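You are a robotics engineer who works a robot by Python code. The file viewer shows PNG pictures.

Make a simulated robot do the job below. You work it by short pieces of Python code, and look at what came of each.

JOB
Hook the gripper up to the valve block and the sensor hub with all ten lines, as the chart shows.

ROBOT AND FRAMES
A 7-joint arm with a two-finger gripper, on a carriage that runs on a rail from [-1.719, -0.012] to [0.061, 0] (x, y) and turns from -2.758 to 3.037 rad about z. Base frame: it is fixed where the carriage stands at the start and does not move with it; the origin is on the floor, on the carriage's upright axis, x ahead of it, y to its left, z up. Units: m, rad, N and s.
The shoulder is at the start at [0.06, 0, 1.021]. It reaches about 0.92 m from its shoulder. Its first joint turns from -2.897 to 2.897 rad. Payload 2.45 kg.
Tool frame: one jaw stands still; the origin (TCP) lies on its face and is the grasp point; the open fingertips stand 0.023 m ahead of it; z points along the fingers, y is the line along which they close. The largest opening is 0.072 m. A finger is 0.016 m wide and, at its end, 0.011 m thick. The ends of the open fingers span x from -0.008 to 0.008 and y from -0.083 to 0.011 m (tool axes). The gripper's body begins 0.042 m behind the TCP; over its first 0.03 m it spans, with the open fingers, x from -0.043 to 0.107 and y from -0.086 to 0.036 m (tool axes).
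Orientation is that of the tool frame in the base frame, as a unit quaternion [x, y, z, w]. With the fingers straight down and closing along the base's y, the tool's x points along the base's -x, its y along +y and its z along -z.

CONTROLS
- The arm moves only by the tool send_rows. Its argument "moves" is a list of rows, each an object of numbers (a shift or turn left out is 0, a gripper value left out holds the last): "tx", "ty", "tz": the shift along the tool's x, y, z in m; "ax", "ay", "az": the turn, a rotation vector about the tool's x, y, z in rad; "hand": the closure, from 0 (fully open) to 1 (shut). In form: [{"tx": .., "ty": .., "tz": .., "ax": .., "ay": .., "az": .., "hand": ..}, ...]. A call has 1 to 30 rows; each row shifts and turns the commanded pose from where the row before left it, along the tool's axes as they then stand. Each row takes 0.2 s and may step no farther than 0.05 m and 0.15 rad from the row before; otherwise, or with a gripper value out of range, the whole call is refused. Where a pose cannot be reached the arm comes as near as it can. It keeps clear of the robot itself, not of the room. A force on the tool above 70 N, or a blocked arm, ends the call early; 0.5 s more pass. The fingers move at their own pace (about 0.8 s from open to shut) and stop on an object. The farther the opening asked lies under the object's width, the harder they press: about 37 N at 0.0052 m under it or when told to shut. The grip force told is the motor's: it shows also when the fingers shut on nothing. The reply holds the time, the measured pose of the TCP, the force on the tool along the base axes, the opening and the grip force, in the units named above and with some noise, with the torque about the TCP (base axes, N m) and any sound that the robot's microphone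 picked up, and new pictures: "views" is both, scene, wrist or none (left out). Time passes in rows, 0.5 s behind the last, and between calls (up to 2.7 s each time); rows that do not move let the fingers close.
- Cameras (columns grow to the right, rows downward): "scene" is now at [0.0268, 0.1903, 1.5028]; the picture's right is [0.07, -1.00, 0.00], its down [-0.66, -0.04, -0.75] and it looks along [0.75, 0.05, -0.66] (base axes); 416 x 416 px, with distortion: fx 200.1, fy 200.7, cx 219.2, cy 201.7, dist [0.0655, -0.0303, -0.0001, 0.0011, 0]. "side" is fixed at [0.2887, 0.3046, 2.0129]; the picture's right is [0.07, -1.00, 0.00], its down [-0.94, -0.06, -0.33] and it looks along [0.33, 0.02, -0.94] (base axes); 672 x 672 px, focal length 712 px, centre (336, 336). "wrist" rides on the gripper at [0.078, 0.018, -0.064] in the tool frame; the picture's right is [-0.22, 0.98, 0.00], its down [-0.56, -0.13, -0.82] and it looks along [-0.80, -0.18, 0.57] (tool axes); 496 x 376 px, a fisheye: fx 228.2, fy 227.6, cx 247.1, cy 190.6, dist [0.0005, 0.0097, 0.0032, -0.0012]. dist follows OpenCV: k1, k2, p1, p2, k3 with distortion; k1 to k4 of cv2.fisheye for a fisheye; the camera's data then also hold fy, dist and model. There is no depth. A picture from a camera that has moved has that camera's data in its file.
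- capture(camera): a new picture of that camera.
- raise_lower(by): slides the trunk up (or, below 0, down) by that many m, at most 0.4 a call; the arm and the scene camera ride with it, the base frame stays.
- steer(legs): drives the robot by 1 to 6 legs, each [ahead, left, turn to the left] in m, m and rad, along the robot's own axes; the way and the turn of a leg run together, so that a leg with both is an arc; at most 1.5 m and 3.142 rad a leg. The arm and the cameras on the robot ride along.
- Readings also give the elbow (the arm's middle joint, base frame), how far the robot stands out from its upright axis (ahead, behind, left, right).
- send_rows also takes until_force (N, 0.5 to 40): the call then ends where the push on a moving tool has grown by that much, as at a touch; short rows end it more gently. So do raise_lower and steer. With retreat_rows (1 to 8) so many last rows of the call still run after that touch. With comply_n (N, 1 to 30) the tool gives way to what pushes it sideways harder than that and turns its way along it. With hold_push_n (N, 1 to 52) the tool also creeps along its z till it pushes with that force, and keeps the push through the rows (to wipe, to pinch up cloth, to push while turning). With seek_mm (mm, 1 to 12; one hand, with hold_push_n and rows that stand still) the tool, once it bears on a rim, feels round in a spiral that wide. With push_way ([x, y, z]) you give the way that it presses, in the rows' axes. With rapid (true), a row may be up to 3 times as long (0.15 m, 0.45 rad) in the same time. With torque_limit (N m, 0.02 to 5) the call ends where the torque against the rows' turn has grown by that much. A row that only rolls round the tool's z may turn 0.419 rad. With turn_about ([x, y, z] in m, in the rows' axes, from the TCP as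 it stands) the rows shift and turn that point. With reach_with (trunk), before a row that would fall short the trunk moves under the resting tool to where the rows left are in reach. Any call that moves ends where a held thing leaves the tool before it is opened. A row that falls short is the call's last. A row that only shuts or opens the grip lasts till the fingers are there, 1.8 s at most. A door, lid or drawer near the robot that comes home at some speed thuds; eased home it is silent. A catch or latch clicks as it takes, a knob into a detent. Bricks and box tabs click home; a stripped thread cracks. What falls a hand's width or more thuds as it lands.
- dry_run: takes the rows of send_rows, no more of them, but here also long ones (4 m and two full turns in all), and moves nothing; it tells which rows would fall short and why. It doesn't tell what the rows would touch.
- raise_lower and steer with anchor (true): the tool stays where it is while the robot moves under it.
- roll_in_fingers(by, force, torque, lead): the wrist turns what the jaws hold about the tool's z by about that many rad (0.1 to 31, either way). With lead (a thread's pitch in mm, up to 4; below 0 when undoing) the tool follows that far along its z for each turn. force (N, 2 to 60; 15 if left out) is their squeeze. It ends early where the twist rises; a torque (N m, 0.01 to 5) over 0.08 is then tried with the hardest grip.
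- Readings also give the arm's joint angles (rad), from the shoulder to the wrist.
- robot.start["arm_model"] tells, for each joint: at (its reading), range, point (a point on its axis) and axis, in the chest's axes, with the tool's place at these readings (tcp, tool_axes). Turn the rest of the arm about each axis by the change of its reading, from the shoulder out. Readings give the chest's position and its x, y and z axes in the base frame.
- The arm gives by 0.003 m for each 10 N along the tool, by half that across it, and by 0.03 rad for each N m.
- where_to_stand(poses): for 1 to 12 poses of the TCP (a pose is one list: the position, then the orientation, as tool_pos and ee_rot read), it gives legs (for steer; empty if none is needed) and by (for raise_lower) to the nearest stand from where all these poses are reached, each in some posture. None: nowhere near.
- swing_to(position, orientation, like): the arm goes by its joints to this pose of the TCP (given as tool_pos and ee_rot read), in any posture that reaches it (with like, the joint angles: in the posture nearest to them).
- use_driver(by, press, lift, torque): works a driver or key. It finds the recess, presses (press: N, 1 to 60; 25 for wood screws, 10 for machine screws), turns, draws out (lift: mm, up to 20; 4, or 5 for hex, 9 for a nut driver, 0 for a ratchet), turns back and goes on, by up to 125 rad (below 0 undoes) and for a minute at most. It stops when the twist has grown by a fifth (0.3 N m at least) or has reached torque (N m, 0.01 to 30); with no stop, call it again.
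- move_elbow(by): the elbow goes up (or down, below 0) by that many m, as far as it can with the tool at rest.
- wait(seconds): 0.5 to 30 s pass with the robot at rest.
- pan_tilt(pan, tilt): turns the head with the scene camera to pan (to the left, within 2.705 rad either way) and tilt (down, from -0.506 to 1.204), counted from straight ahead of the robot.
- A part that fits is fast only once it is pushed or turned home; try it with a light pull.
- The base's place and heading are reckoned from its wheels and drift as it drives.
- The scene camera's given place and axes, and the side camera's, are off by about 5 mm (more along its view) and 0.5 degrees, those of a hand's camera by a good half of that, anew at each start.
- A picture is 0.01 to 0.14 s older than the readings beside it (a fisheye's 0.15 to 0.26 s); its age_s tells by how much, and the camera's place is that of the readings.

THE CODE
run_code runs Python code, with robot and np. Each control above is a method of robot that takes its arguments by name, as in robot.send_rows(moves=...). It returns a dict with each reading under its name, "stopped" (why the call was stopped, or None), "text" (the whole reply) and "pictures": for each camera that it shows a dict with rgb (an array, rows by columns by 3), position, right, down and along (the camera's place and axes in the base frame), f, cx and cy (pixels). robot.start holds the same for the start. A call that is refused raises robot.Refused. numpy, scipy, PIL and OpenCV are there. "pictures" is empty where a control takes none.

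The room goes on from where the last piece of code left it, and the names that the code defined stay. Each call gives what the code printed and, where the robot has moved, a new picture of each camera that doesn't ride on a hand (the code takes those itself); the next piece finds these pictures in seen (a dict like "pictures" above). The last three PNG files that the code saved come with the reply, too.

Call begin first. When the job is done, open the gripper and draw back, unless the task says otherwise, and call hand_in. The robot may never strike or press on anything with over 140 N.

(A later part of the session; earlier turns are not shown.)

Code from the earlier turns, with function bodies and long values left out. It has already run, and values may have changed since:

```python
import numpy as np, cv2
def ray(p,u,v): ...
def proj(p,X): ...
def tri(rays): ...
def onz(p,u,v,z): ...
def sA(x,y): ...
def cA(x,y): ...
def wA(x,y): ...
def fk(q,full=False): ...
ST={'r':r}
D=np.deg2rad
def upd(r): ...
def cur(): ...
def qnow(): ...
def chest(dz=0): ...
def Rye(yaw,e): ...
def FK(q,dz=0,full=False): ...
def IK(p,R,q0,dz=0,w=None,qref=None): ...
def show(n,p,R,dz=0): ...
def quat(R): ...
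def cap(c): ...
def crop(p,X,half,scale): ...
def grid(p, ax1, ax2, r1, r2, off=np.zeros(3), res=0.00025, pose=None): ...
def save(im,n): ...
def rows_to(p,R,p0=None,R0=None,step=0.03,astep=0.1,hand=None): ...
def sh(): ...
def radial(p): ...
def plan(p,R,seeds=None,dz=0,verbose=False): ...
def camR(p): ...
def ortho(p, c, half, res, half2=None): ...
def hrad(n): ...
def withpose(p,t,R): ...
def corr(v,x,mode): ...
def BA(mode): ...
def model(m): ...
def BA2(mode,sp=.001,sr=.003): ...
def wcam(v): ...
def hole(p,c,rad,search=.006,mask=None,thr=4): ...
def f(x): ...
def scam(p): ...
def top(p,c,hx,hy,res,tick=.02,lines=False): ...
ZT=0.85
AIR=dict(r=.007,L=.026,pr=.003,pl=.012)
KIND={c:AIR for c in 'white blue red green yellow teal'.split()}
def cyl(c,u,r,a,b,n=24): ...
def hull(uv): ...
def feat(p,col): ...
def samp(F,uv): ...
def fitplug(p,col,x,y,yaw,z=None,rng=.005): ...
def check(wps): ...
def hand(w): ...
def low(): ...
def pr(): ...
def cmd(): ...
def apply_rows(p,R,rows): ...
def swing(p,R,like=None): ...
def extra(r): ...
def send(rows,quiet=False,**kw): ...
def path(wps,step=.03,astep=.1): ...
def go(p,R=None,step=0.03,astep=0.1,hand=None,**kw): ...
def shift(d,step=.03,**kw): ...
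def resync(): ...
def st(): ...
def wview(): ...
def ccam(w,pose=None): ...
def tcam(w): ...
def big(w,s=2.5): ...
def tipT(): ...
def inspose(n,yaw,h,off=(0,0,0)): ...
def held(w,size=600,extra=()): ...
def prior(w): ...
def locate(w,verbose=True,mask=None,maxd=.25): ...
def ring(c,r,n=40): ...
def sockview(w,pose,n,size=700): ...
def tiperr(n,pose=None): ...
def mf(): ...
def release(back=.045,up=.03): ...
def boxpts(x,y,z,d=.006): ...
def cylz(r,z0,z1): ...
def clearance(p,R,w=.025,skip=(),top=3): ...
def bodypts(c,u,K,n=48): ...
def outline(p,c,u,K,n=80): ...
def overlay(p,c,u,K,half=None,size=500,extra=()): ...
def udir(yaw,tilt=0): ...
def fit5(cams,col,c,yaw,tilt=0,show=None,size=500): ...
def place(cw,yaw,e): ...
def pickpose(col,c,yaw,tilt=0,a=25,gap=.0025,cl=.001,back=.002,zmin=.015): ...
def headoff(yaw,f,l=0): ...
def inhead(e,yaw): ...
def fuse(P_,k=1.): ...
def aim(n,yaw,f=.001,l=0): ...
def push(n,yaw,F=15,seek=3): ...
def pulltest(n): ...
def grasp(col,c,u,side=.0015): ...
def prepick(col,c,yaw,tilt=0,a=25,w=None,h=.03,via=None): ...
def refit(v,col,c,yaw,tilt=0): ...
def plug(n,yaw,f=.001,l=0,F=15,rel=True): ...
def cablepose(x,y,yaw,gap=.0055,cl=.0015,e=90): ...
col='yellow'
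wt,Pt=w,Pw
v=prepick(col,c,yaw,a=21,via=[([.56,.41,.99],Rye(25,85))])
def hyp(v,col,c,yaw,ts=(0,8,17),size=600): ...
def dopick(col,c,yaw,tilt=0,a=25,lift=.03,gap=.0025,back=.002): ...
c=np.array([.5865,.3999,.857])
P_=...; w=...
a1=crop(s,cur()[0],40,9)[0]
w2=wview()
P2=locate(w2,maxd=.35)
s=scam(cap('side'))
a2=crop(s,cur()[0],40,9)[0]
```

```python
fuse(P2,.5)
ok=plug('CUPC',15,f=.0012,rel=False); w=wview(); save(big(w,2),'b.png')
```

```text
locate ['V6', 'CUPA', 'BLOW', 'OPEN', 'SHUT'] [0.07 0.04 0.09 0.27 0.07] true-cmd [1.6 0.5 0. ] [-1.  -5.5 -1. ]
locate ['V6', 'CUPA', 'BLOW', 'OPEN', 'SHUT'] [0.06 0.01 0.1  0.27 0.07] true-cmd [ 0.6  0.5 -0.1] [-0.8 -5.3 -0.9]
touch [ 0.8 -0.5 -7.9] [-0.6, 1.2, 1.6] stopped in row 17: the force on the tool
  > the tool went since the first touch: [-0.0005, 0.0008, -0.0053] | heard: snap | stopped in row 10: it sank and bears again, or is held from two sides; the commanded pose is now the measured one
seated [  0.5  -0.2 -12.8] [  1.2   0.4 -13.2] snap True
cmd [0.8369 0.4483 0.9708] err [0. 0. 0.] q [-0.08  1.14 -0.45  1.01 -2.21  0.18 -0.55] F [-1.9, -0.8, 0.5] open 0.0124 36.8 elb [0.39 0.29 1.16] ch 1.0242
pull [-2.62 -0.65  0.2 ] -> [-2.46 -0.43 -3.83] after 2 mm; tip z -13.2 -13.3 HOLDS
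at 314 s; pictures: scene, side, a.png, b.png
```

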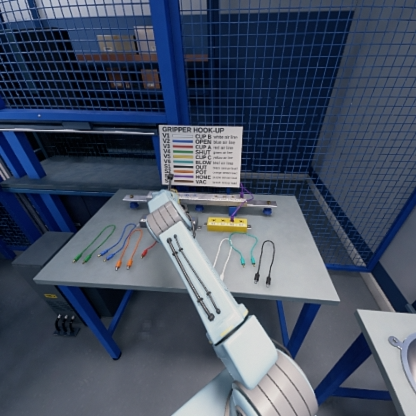

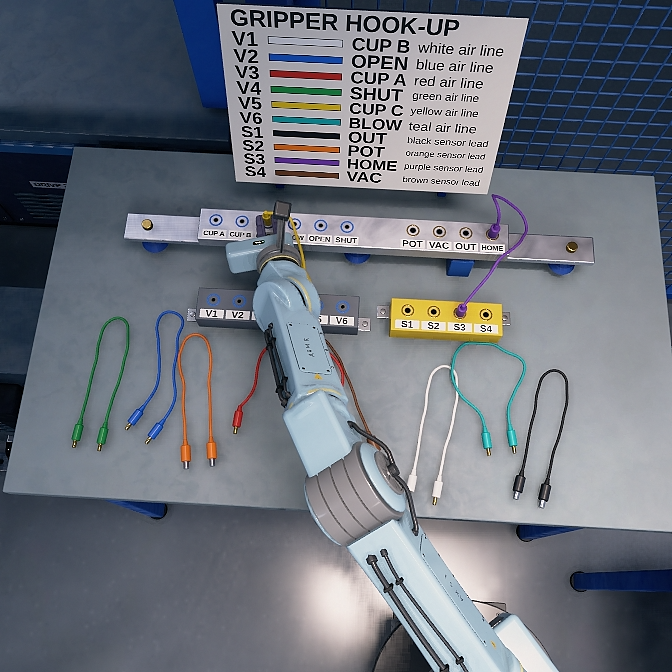

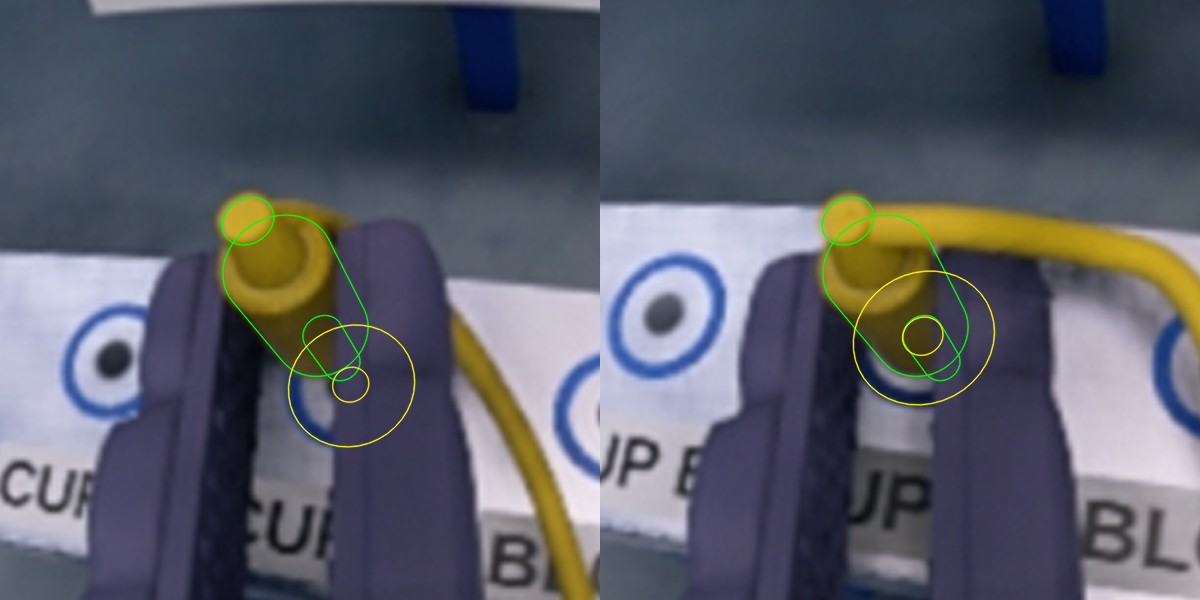

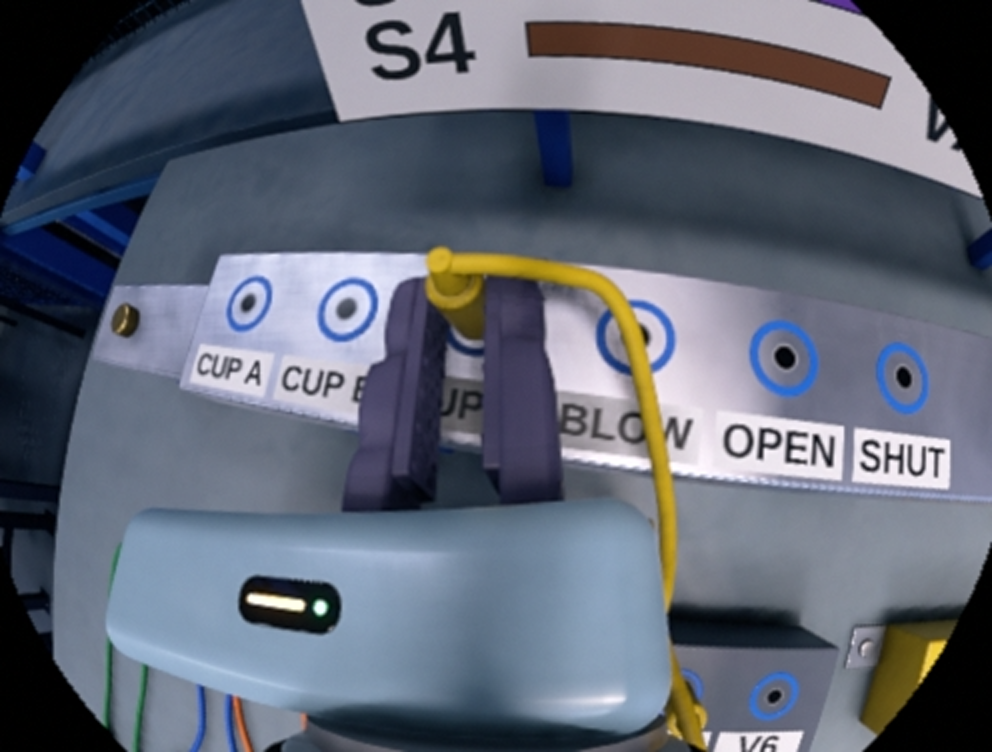

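```python
release(); st()
go([.70,.47,1.10],Rye(15,40)); w0=wview()
go([.57,.47,1.0],Rye(10,55)); w=wview(); Pw=prior(w); st(); s=scam(cap('side'))
save(np.hstack([big(w0,2),big(w,2)]),'b.png')
save(np.hstack([top(ccam(w,Pw),[.57,.42,.857],.13,.13,.0003,.02),top(s,[.57,.42,.857],.13,.13,.0003,.02)]),'a.png')
```

```text
cmd [0.7968 0.4349 1.0171] err [-1.4  1.4  0.9] q [-0.09  0.96 -0.36  1.25 -2.36  0.28 -0.54] F [0.7, 0.1, 0.6] open 0.0214 0.1 elb [0.37 0.28 1.22] ch 1.0242
cmd [0.57 0.47 1.  ] err [ 1.4 -0.2 -2.2] q [-0.79  0.94 -1.11  1.61 -2.07 -0.66  0.16] F [-0.2, -0.4, -0.4] open 0.0214 0.2 elb [0.17 0.37 1.25] ch 1.0242
at 324 s; pictures: scene, side, b.png, a.png
```

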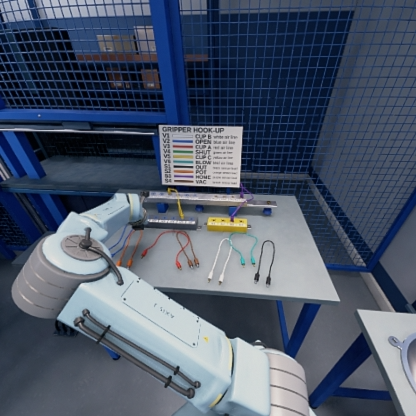

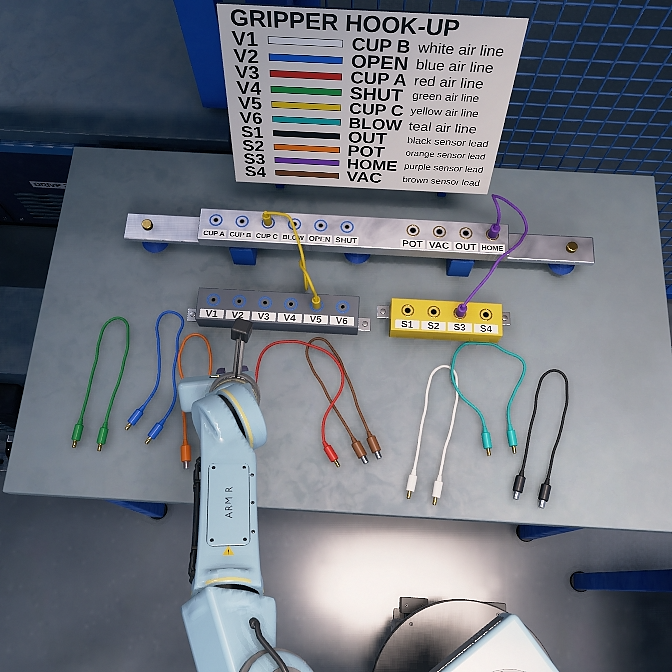

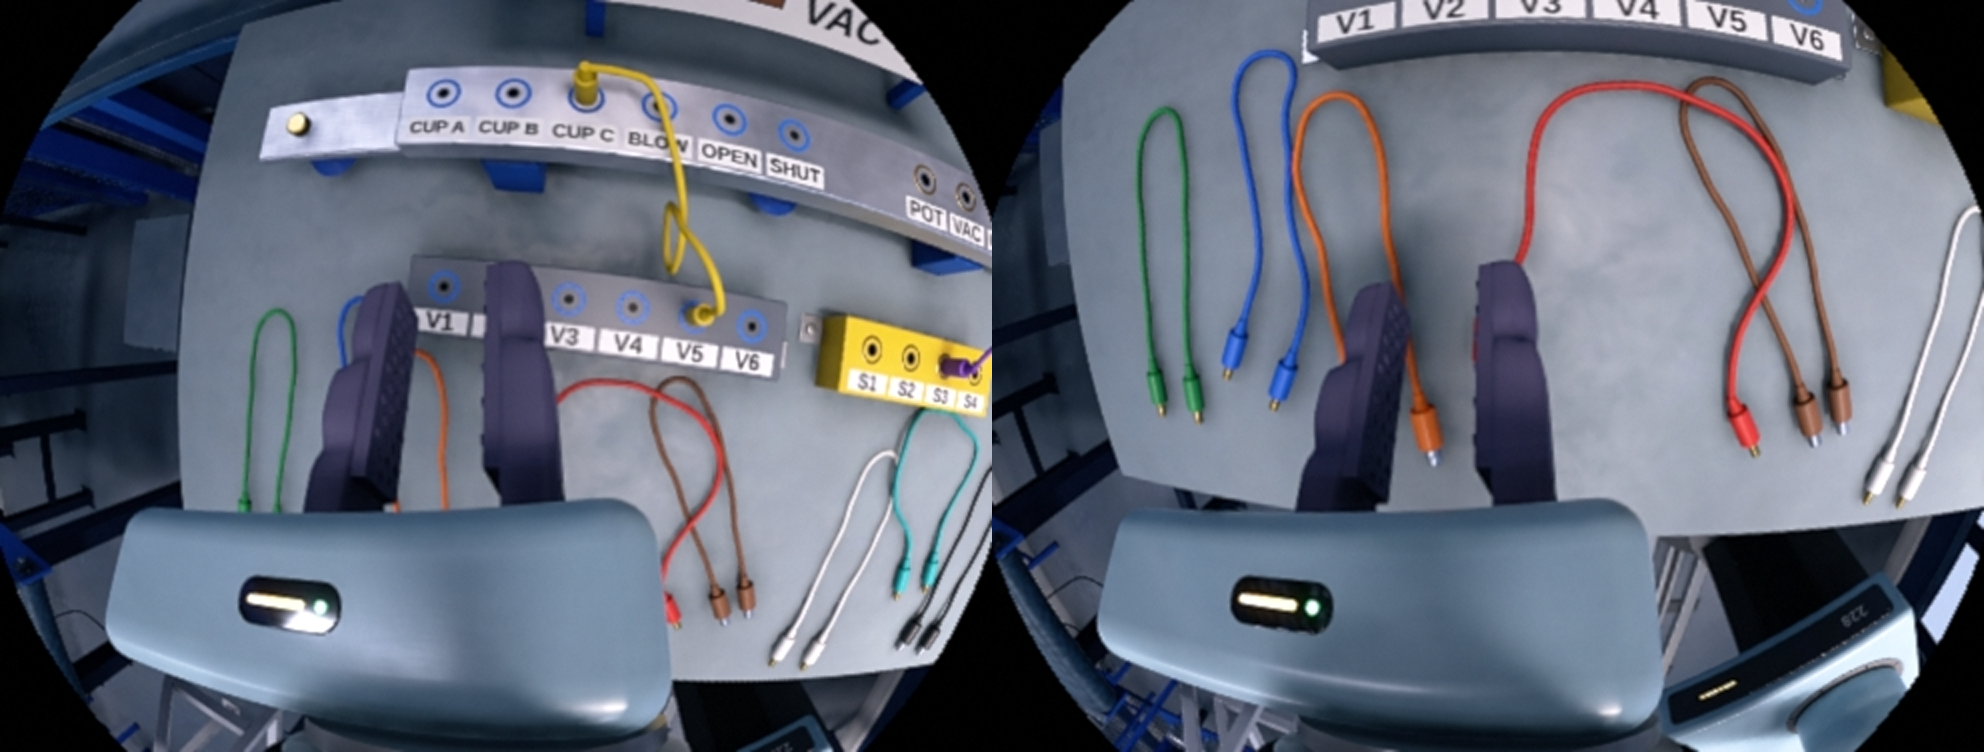

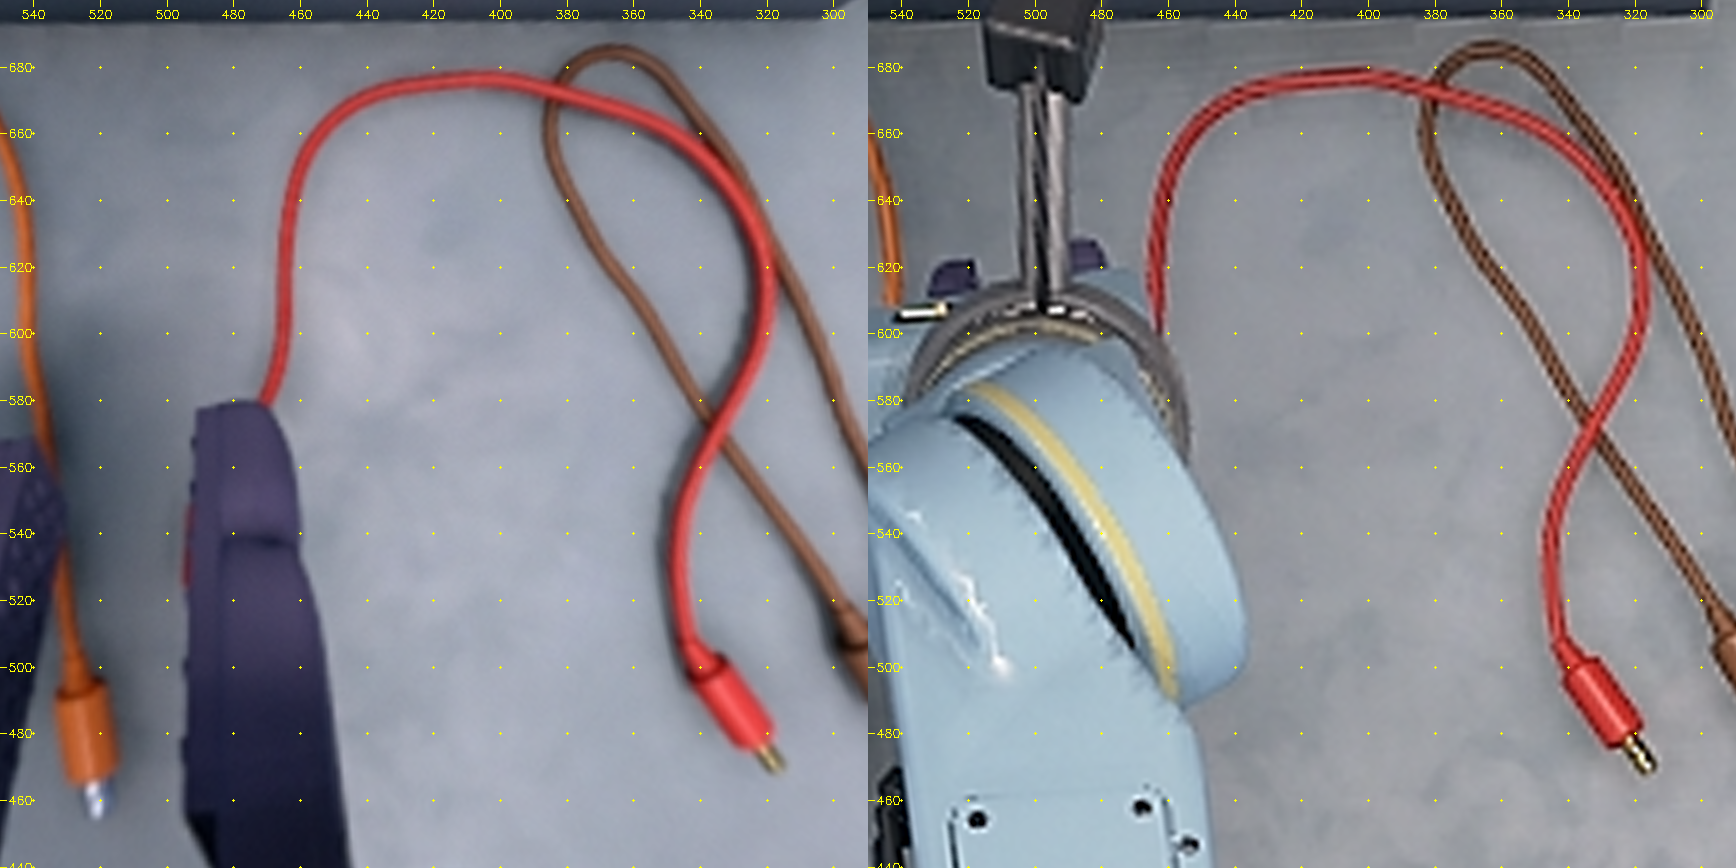

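```python
col='red'; c,yaw,sc_=fitplug(ccam(wt,Pt),col,.535,.487,-14,rng=.008); print(c,yaw,sc_)
v=prepick(col,c,yaw,via=[([.54,.47,.98],Rye(0,90))]); c2,yw=refit(v,col,c,yaw)
save(np.hstack([overlay(ccam(wt,Pt),c,udir(yaw),AIR,size=600),overlay(ccam(v),c,udir(yaw),AIR,size=600)]),'b.png')
```

```text
[0.5366 0.4867 0.857 ] -3.7476594016439186 0.4434893205093376
clear [(23.2, 'cam', 'valve'), (37.3, 'cam', 'table'), (55.0, 'housing', 'table')]
every row is in reach
cmd [0.5464 0.4765 0.9052] err [-0.4  0.1  0.3] q [-0.25  1.12 -0.58  1.   -1.77 -1.88  1.03] F [0.3, -0.3, 0.1] open 0.0214 0.1 elb [0.35 0.33 1.17] ch 1.0242
refit [-0.6 -0.2  0. ] -4.5 0.486
at 328 s; pictures: scene, side, b.png
```

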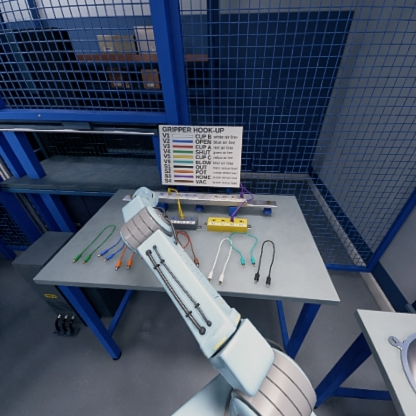

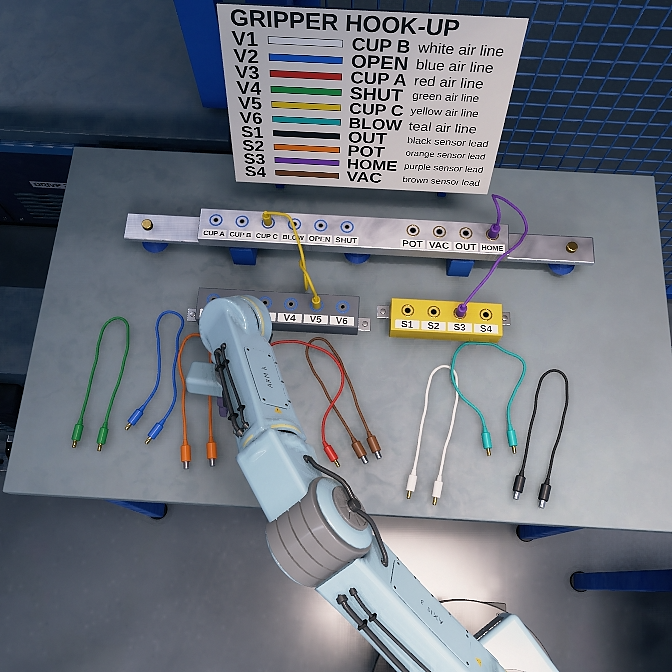

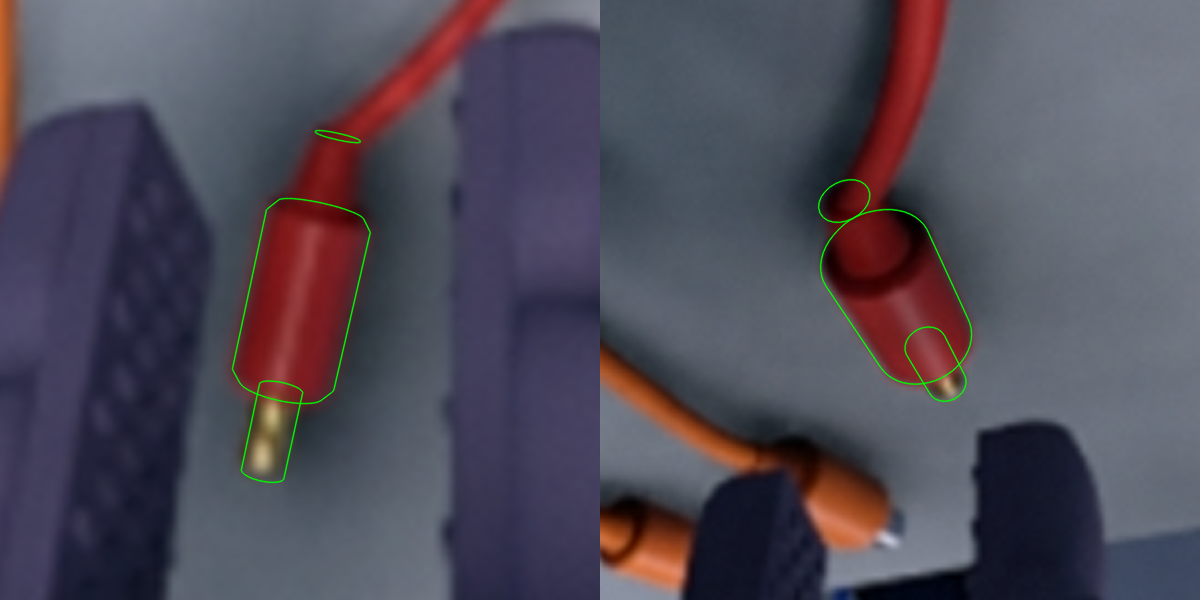

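```python
def carry(n,yaw,via,h=.03,look=()):
    p,R=inspose(n,yaw,h); print('clear',clearance(*inspose(n,yaw,-.012),w=.014))
    wps=list(via)+[(p,R)]
    if not check(wps): raise RuntimeError('reach')
    ws=[]
    for i,wp in enumerate(wps):
        r=send(path([wp],.02,.08))
        if r['stopped'] or np.linalg.norm(r['wrist_force'])>4: print('FORCE',r['wrist_force']); break
        if i in look: ws.append(wview())
    st(); w=wview(); P_=locate(w,maxd=.35); print(inhead(tiperr(n,P_),yaw)); fuse(P_,.7)
    save(np.hstack([big(x,2) for x in ws]+[big(w,2),sockview(w,P_,n,752)]),'b.png'); return w
if dopick(col,(c+c2)/2,-4):
    carry('V3',5,[([.58,.47,.965],Rye(0,85)),([.66,.46,.975],Rye(3,50))])
```

```text
cmd [0.5461 0.4764 0.8752] err [0.2 0.3 0.3] q [-0.25  1.16 -0.59  1.02 -1.77 -1.83  0.98] F [0.2, -0.4, -0.6] open 0.0214 0.2 elb [0.35 0.34 1.15] ch 1.0242
open 0.0125 36.8 [-0.2, 0.1, 0.6]
held [-0.0018 -0.007   0.021 ] 25.0
clear [(6.5, 'fix', 'valve'), (6.5, 'mov', 'valve'), (35.1, 'housing', 'valve')]
every row is in reach
cmd [0.7146 0.4492 0.9555] err [ 0.9 -1.6  0.8] q [-0.48  1.08 -0.8   1.46 -2.07  0.18 -0.27] F [0.2, 0.1, 0.1] open 0.0125 36.5 elb [0.27 0.37 1.19] ch 1.0242
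locate ['V1', 'V4', 'V6', 'CUPA', 'CUPB'] [0.05 0.08 0.02 0.07 0.11] true-cmd [ 0.  -1.3  1.1] [1.1 2.4 1. ]
[-0.2 -1.3 31. ]
at 340 s; pictures: scene, side, a.png, b.png
```

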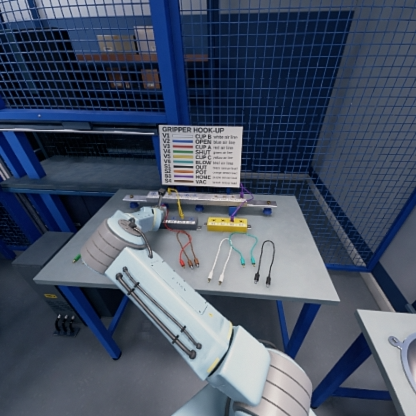

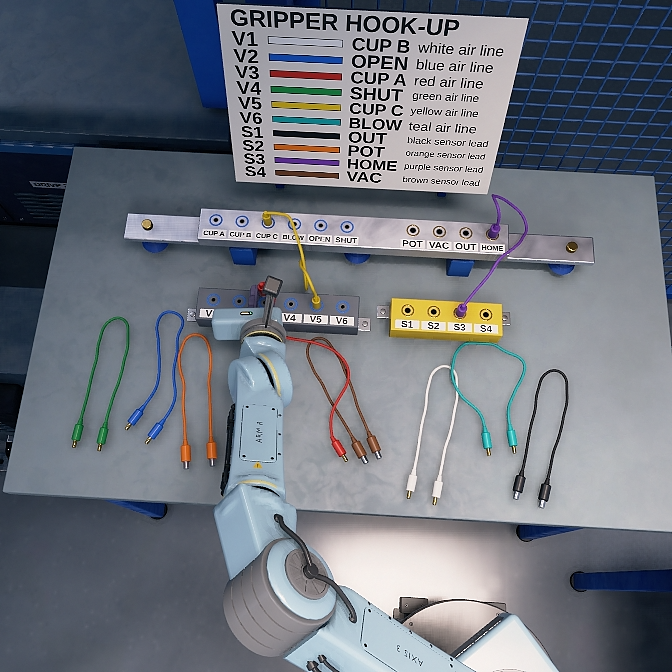

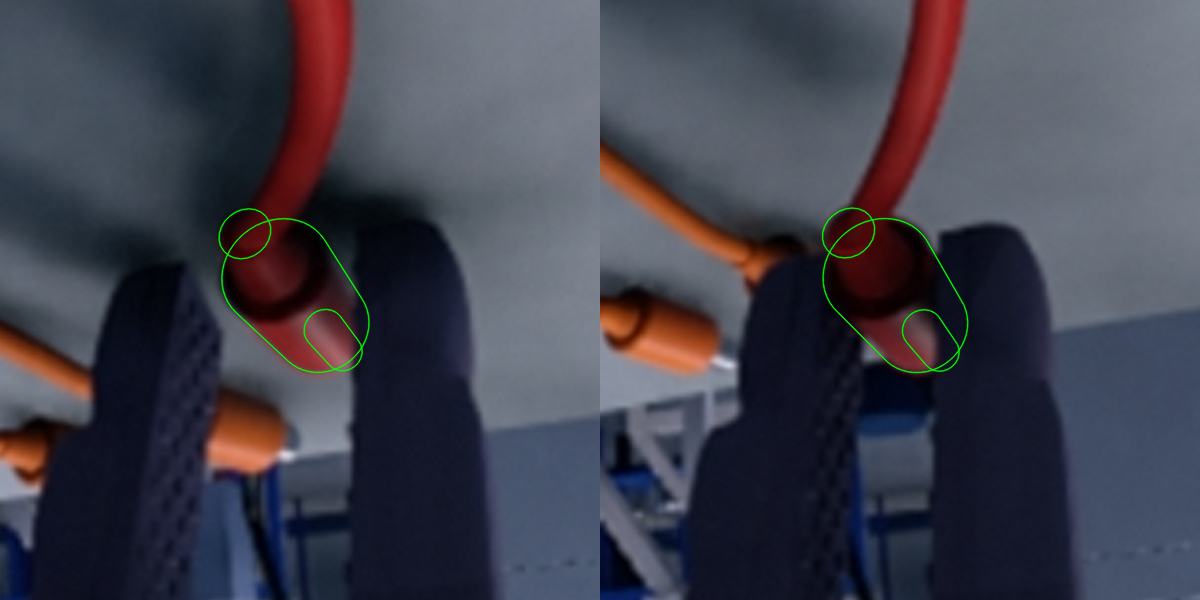

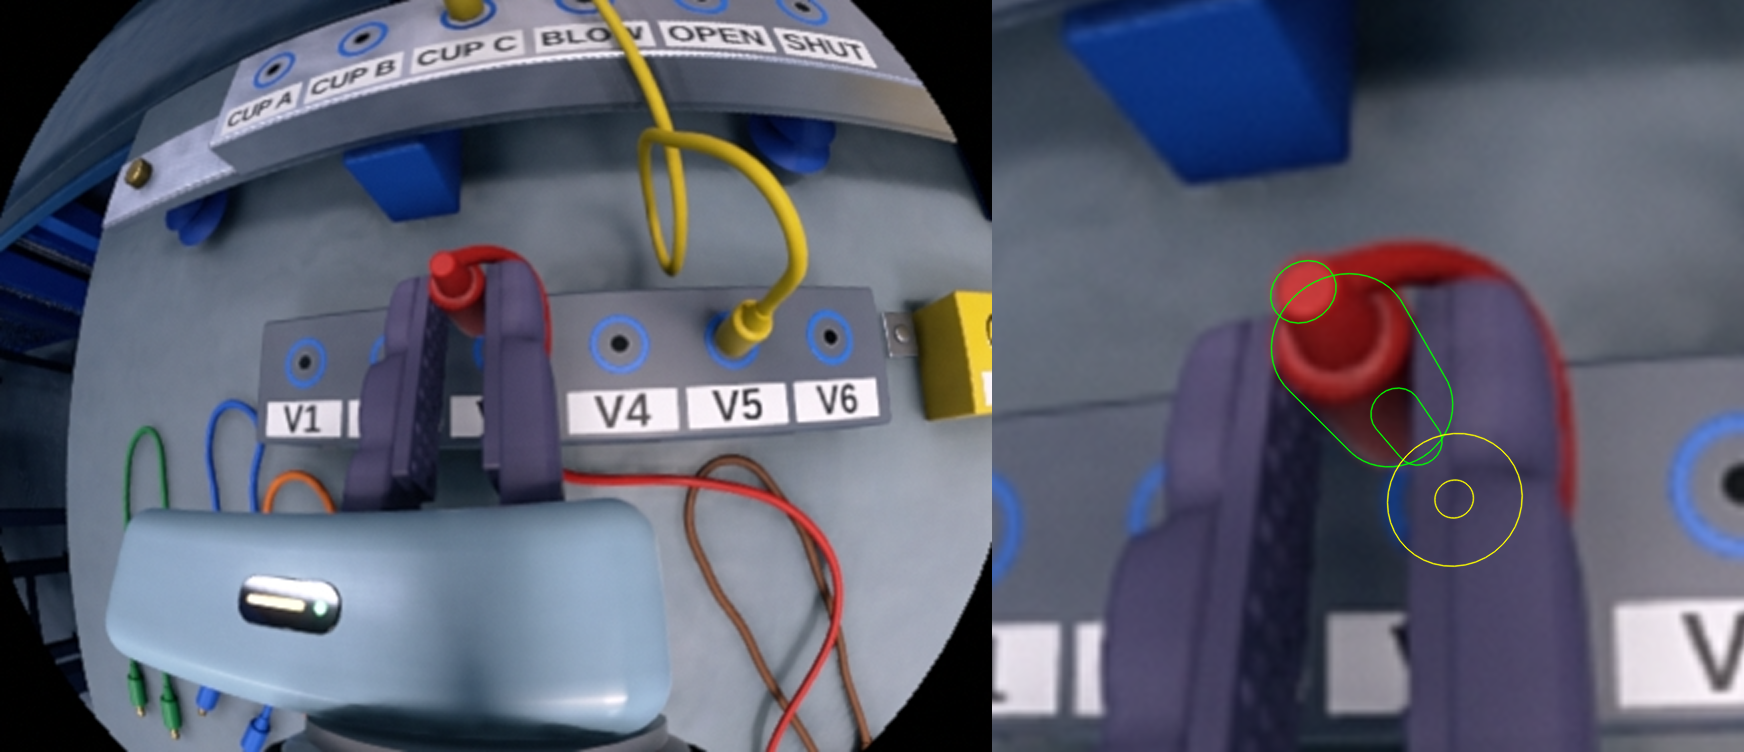

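```python
def survey(p,yaw,e,c,hx=.12,hy=.12,via=()):
    wps=list(via)+[(p,Rye(yaw,e))]
    if not check(wps): raise RuntimeError('reach')
    send(path(wps)); w=wview(); Pw=prior(w); s=scam(cap('side')); st()
    res=max(hx,hy)*2/800
    save(np.hstack([top(ccam(w,Pw),[c[0],c[1],.857],hx,hy,res),top(s,[c[0],c[1],.857],hx,hy,res)]),'c.png'); save(big(w,2),'b.png')
    return ccam(w,Pw),s
if plug('V3',5,f=.0012):
    ct,s=survey([.55,.39,.99],15,55,[.58,.36],via=[([.62,.43,1.0],Rye(10,40))])
```

```text
locate ['V1', 'V4', 'V6', 'CUPA'] [0.05 0.1  0.06 0.07] true-cmd [-0.1  0.2 -0.6] [0.  2.4 0.5]
locate ['V1', 'V4', 'V6'] [0.02 0.05 0.03] true-cmd [-0.2  0.4  0.3] [-0.6 -3.4 -0.2]
touch [ 1.4  0.5 -0.4] [-0.9, -0.6, 0.8] stopped in row 9: the force on the tool 
  > the tool went since the first touch: [-0.0018, -0.0009, -0.012] | heard: snap | stopped in row 10: it sank and bears again, or is held from two sides; the commanded pose is now the measured one
seated [  0.4   0.1 -11.6] [  0.3   0.2 -11.4] snap True
cmd [0.7135 0.4488 0.9132] err [ 0.  -0.1  0. ] q [-0.42  1.11 -0.67  1.48 -2.26  0.38 -0.2 ] F [-0.9, 0.1, 2.7] open 0.0125 37.2 elb [0.29 0.37 1.17] ch 1.0242
pull [-1.72 -0.26  2.8 ] -> [-2.34 -0.14 -4.37] after 3 mm; tip z -11.4 -11.4 HOLDS
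cmd [0.6724 0.4419 0.9619] err [ 0.9 -1.5 -2.3] q [-0.51  0.97 -0.69  1.64 -2.28  0.41 -0.23] F [0.2, 0.1, 0.4] open 0.0217 0.1 elb [0.26 0.36 1.23] ch 1.0242
every row is in reach
cmd [0.55 0.39 0.99] err [ 1.7  0.2 -1.8] q [-0.67  0.68 -0.85  1.91 -2.14 -0.3  -0.26] F [-0.3, -0.6, 0.2] open 0.0217 0.3 elb [0.19 0.3  1.32] ch 1.0239
at 362 s; pictures: scene, side, a.png, c.png, b.png
```

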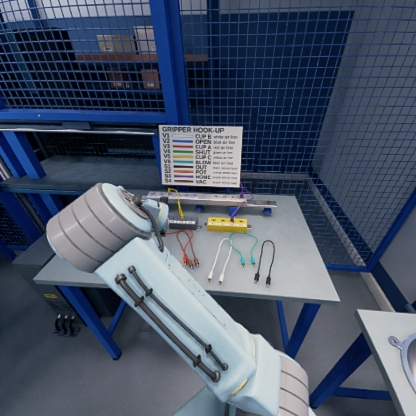

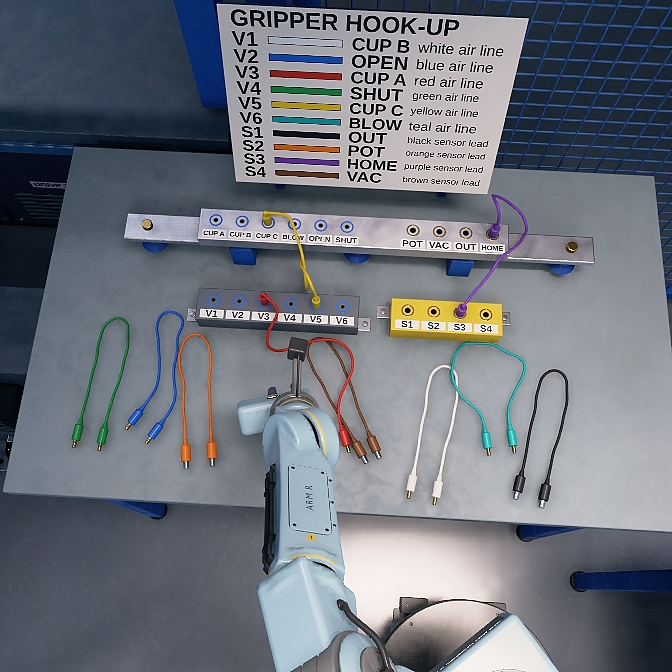

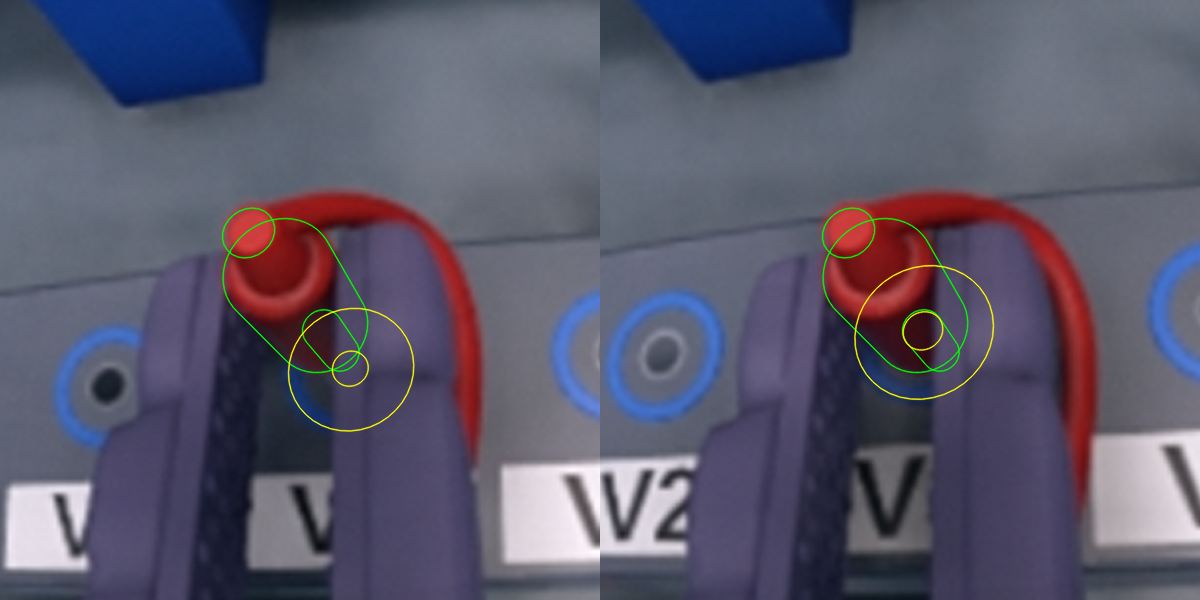

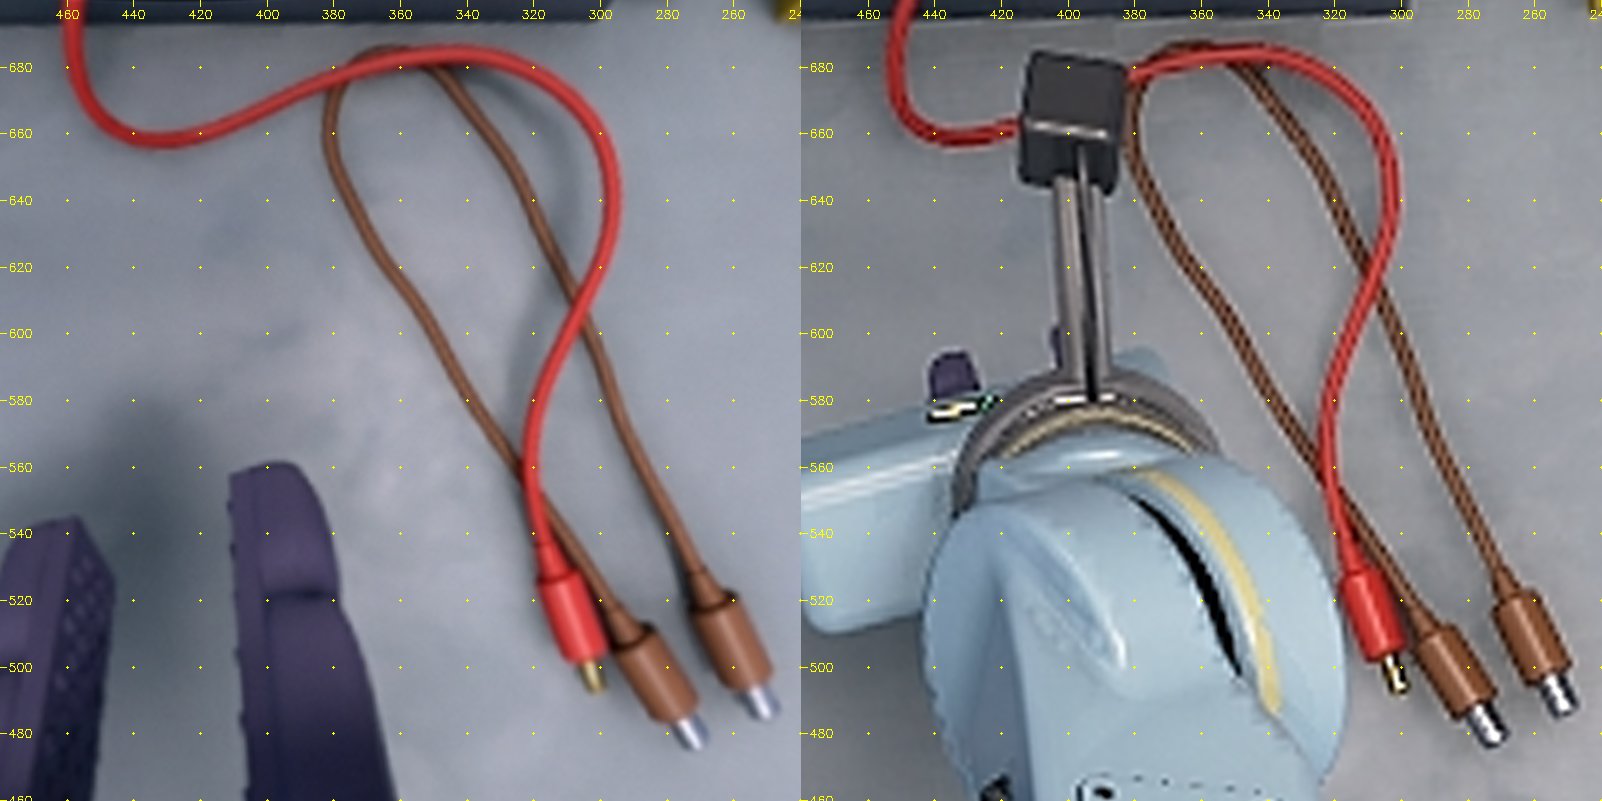

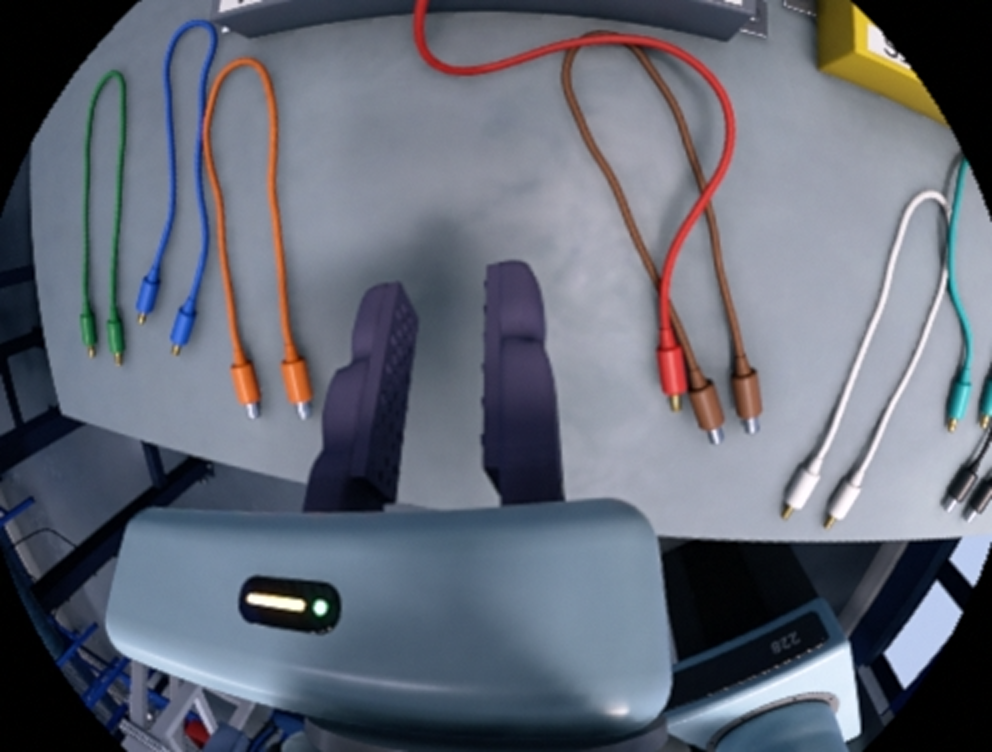

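```python
def pinch(x,y,yaw,cl=.0015,w=.012,e=90,via=(),z0=None):
    p,R=cablepose(x,y,yaw,gap=w/2-.0005,cl=cl,e=e); print(clearance(p,R,w))
    wps=list(via)+[(p+[0,0,.04],R)]
    if not check(wps): raise RuntimeError('reach')
    rows=path(wps)
    for k in rows: k['hand']=hand(w)
    send(rows); resync(); go(p,step=.003,until_force=4); st(); w0=wview()
    p,R=cmd(); go(p+R@[0,-(w/2-.0035),0]); send([{'hand':1.}]); send([{}]); print('pinched',ST['r']['opening']); return w0
w0=pinch(.576,.3215,-8,cl=.006,via=[([.56,.35,.97],Rye(0,80))])
shift([0,.003,.035],step=.01); w1=wview()
send(path([([.565,.38,.925],Rye(-5,90)),([.555,.42,.92],Rye(0,90))],.01)); w2=wview()
save(np.hstack([big(x,1.3) for x in (w0,w1,w2)]),'a.png')
```

```text
[(53.8, 'cam', 'valve'), (61.1, 'cam', 'hub'), (73.0, 'housing', 'table')]
every row is in reach
cmd [0.5752 0.3161 0.879 ] err [ 1.1  0.3 -0.8] q [-0.35  0.94 -0.8   1.68 -2.02 -1.05  0.3 ] F [-0.4, 0.2, 1.7] open 0.0123 0.0 elb [0.3  0.32 1.24] ch 1.0239
pinched 0.0038
at 376 s; pictures: scene, side, a.png
```

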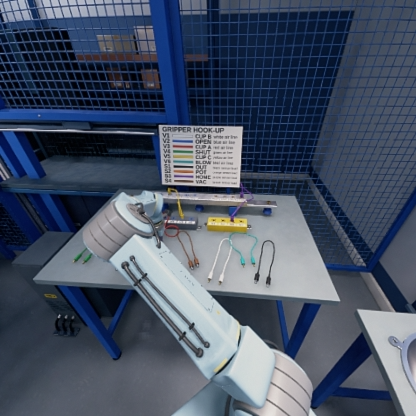

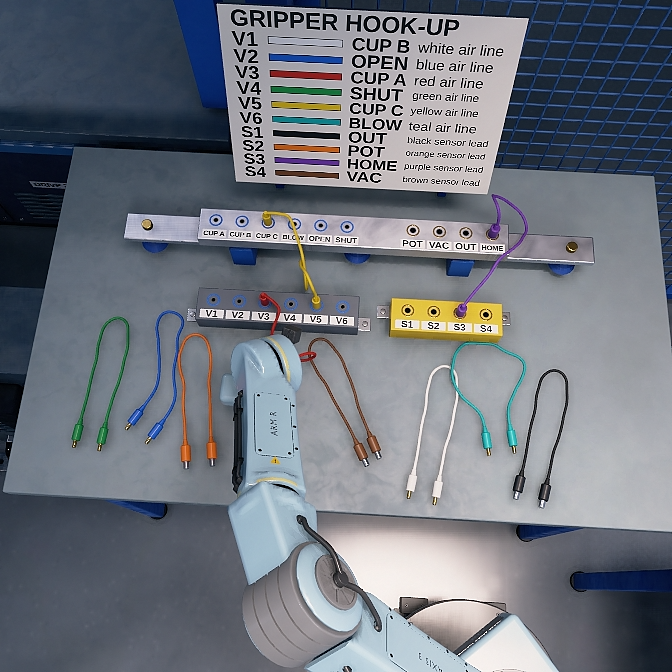

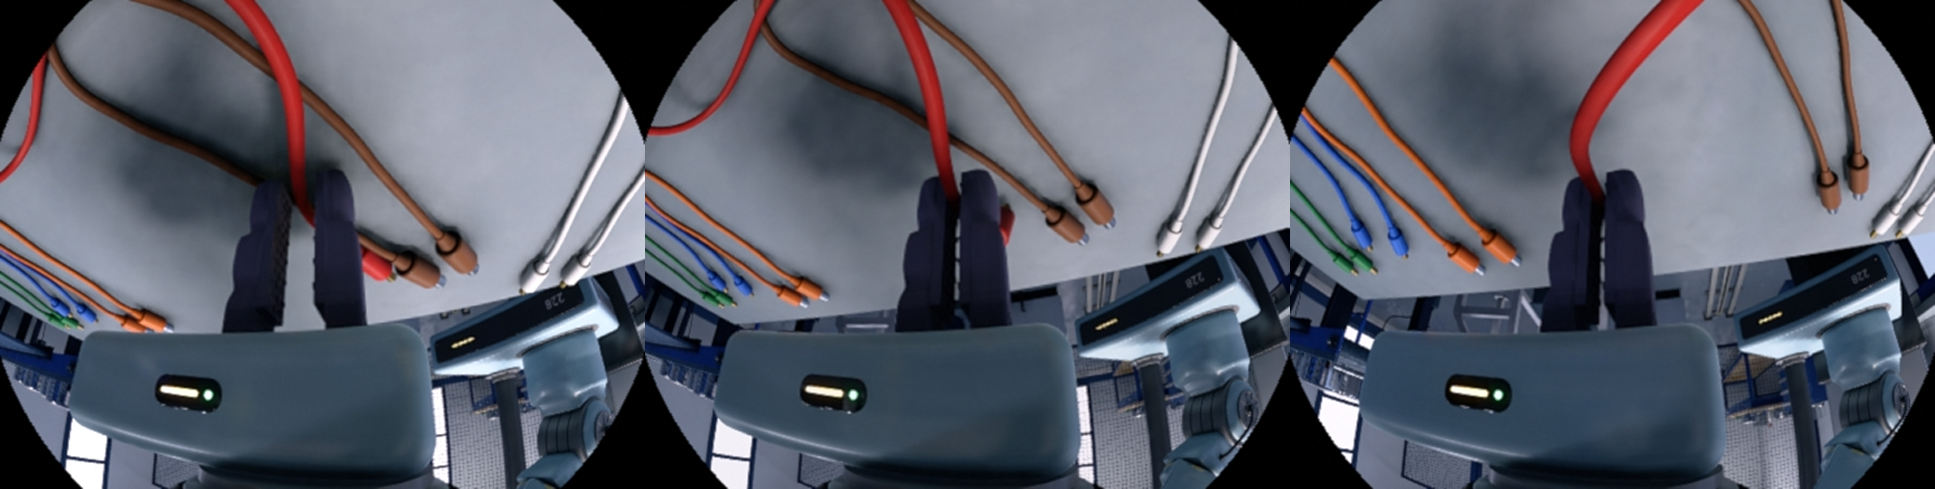

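```python
send(path([([.535,.42,.92],None),([.545,.42,.90],None),([.562,.42,.885],None),([.57,.42,.878],None)],.005),until_force=5)
send([{'hand':hand(.014)}]); p,R=cmd(); go(p+R@[0,.003,0]); shift([0,0,.05],step=.01)
ct,s=survey([.53,.46,.99],10,60,[.57,.42])
```

```text
every row is in reach
cmd [0.53 0.46 0.99] err [-1.5 -0.1  1.3] q [-0.83  0.85 -1.03  1.7  -2.21 -0.65  0.25] F [0.7, -0.3, -0.1] open 0.0143 0.2 elb [0.15 0.36 1.28] ch 1.0239
at 388 s; pictures: scene, side, c.png, b.png
```

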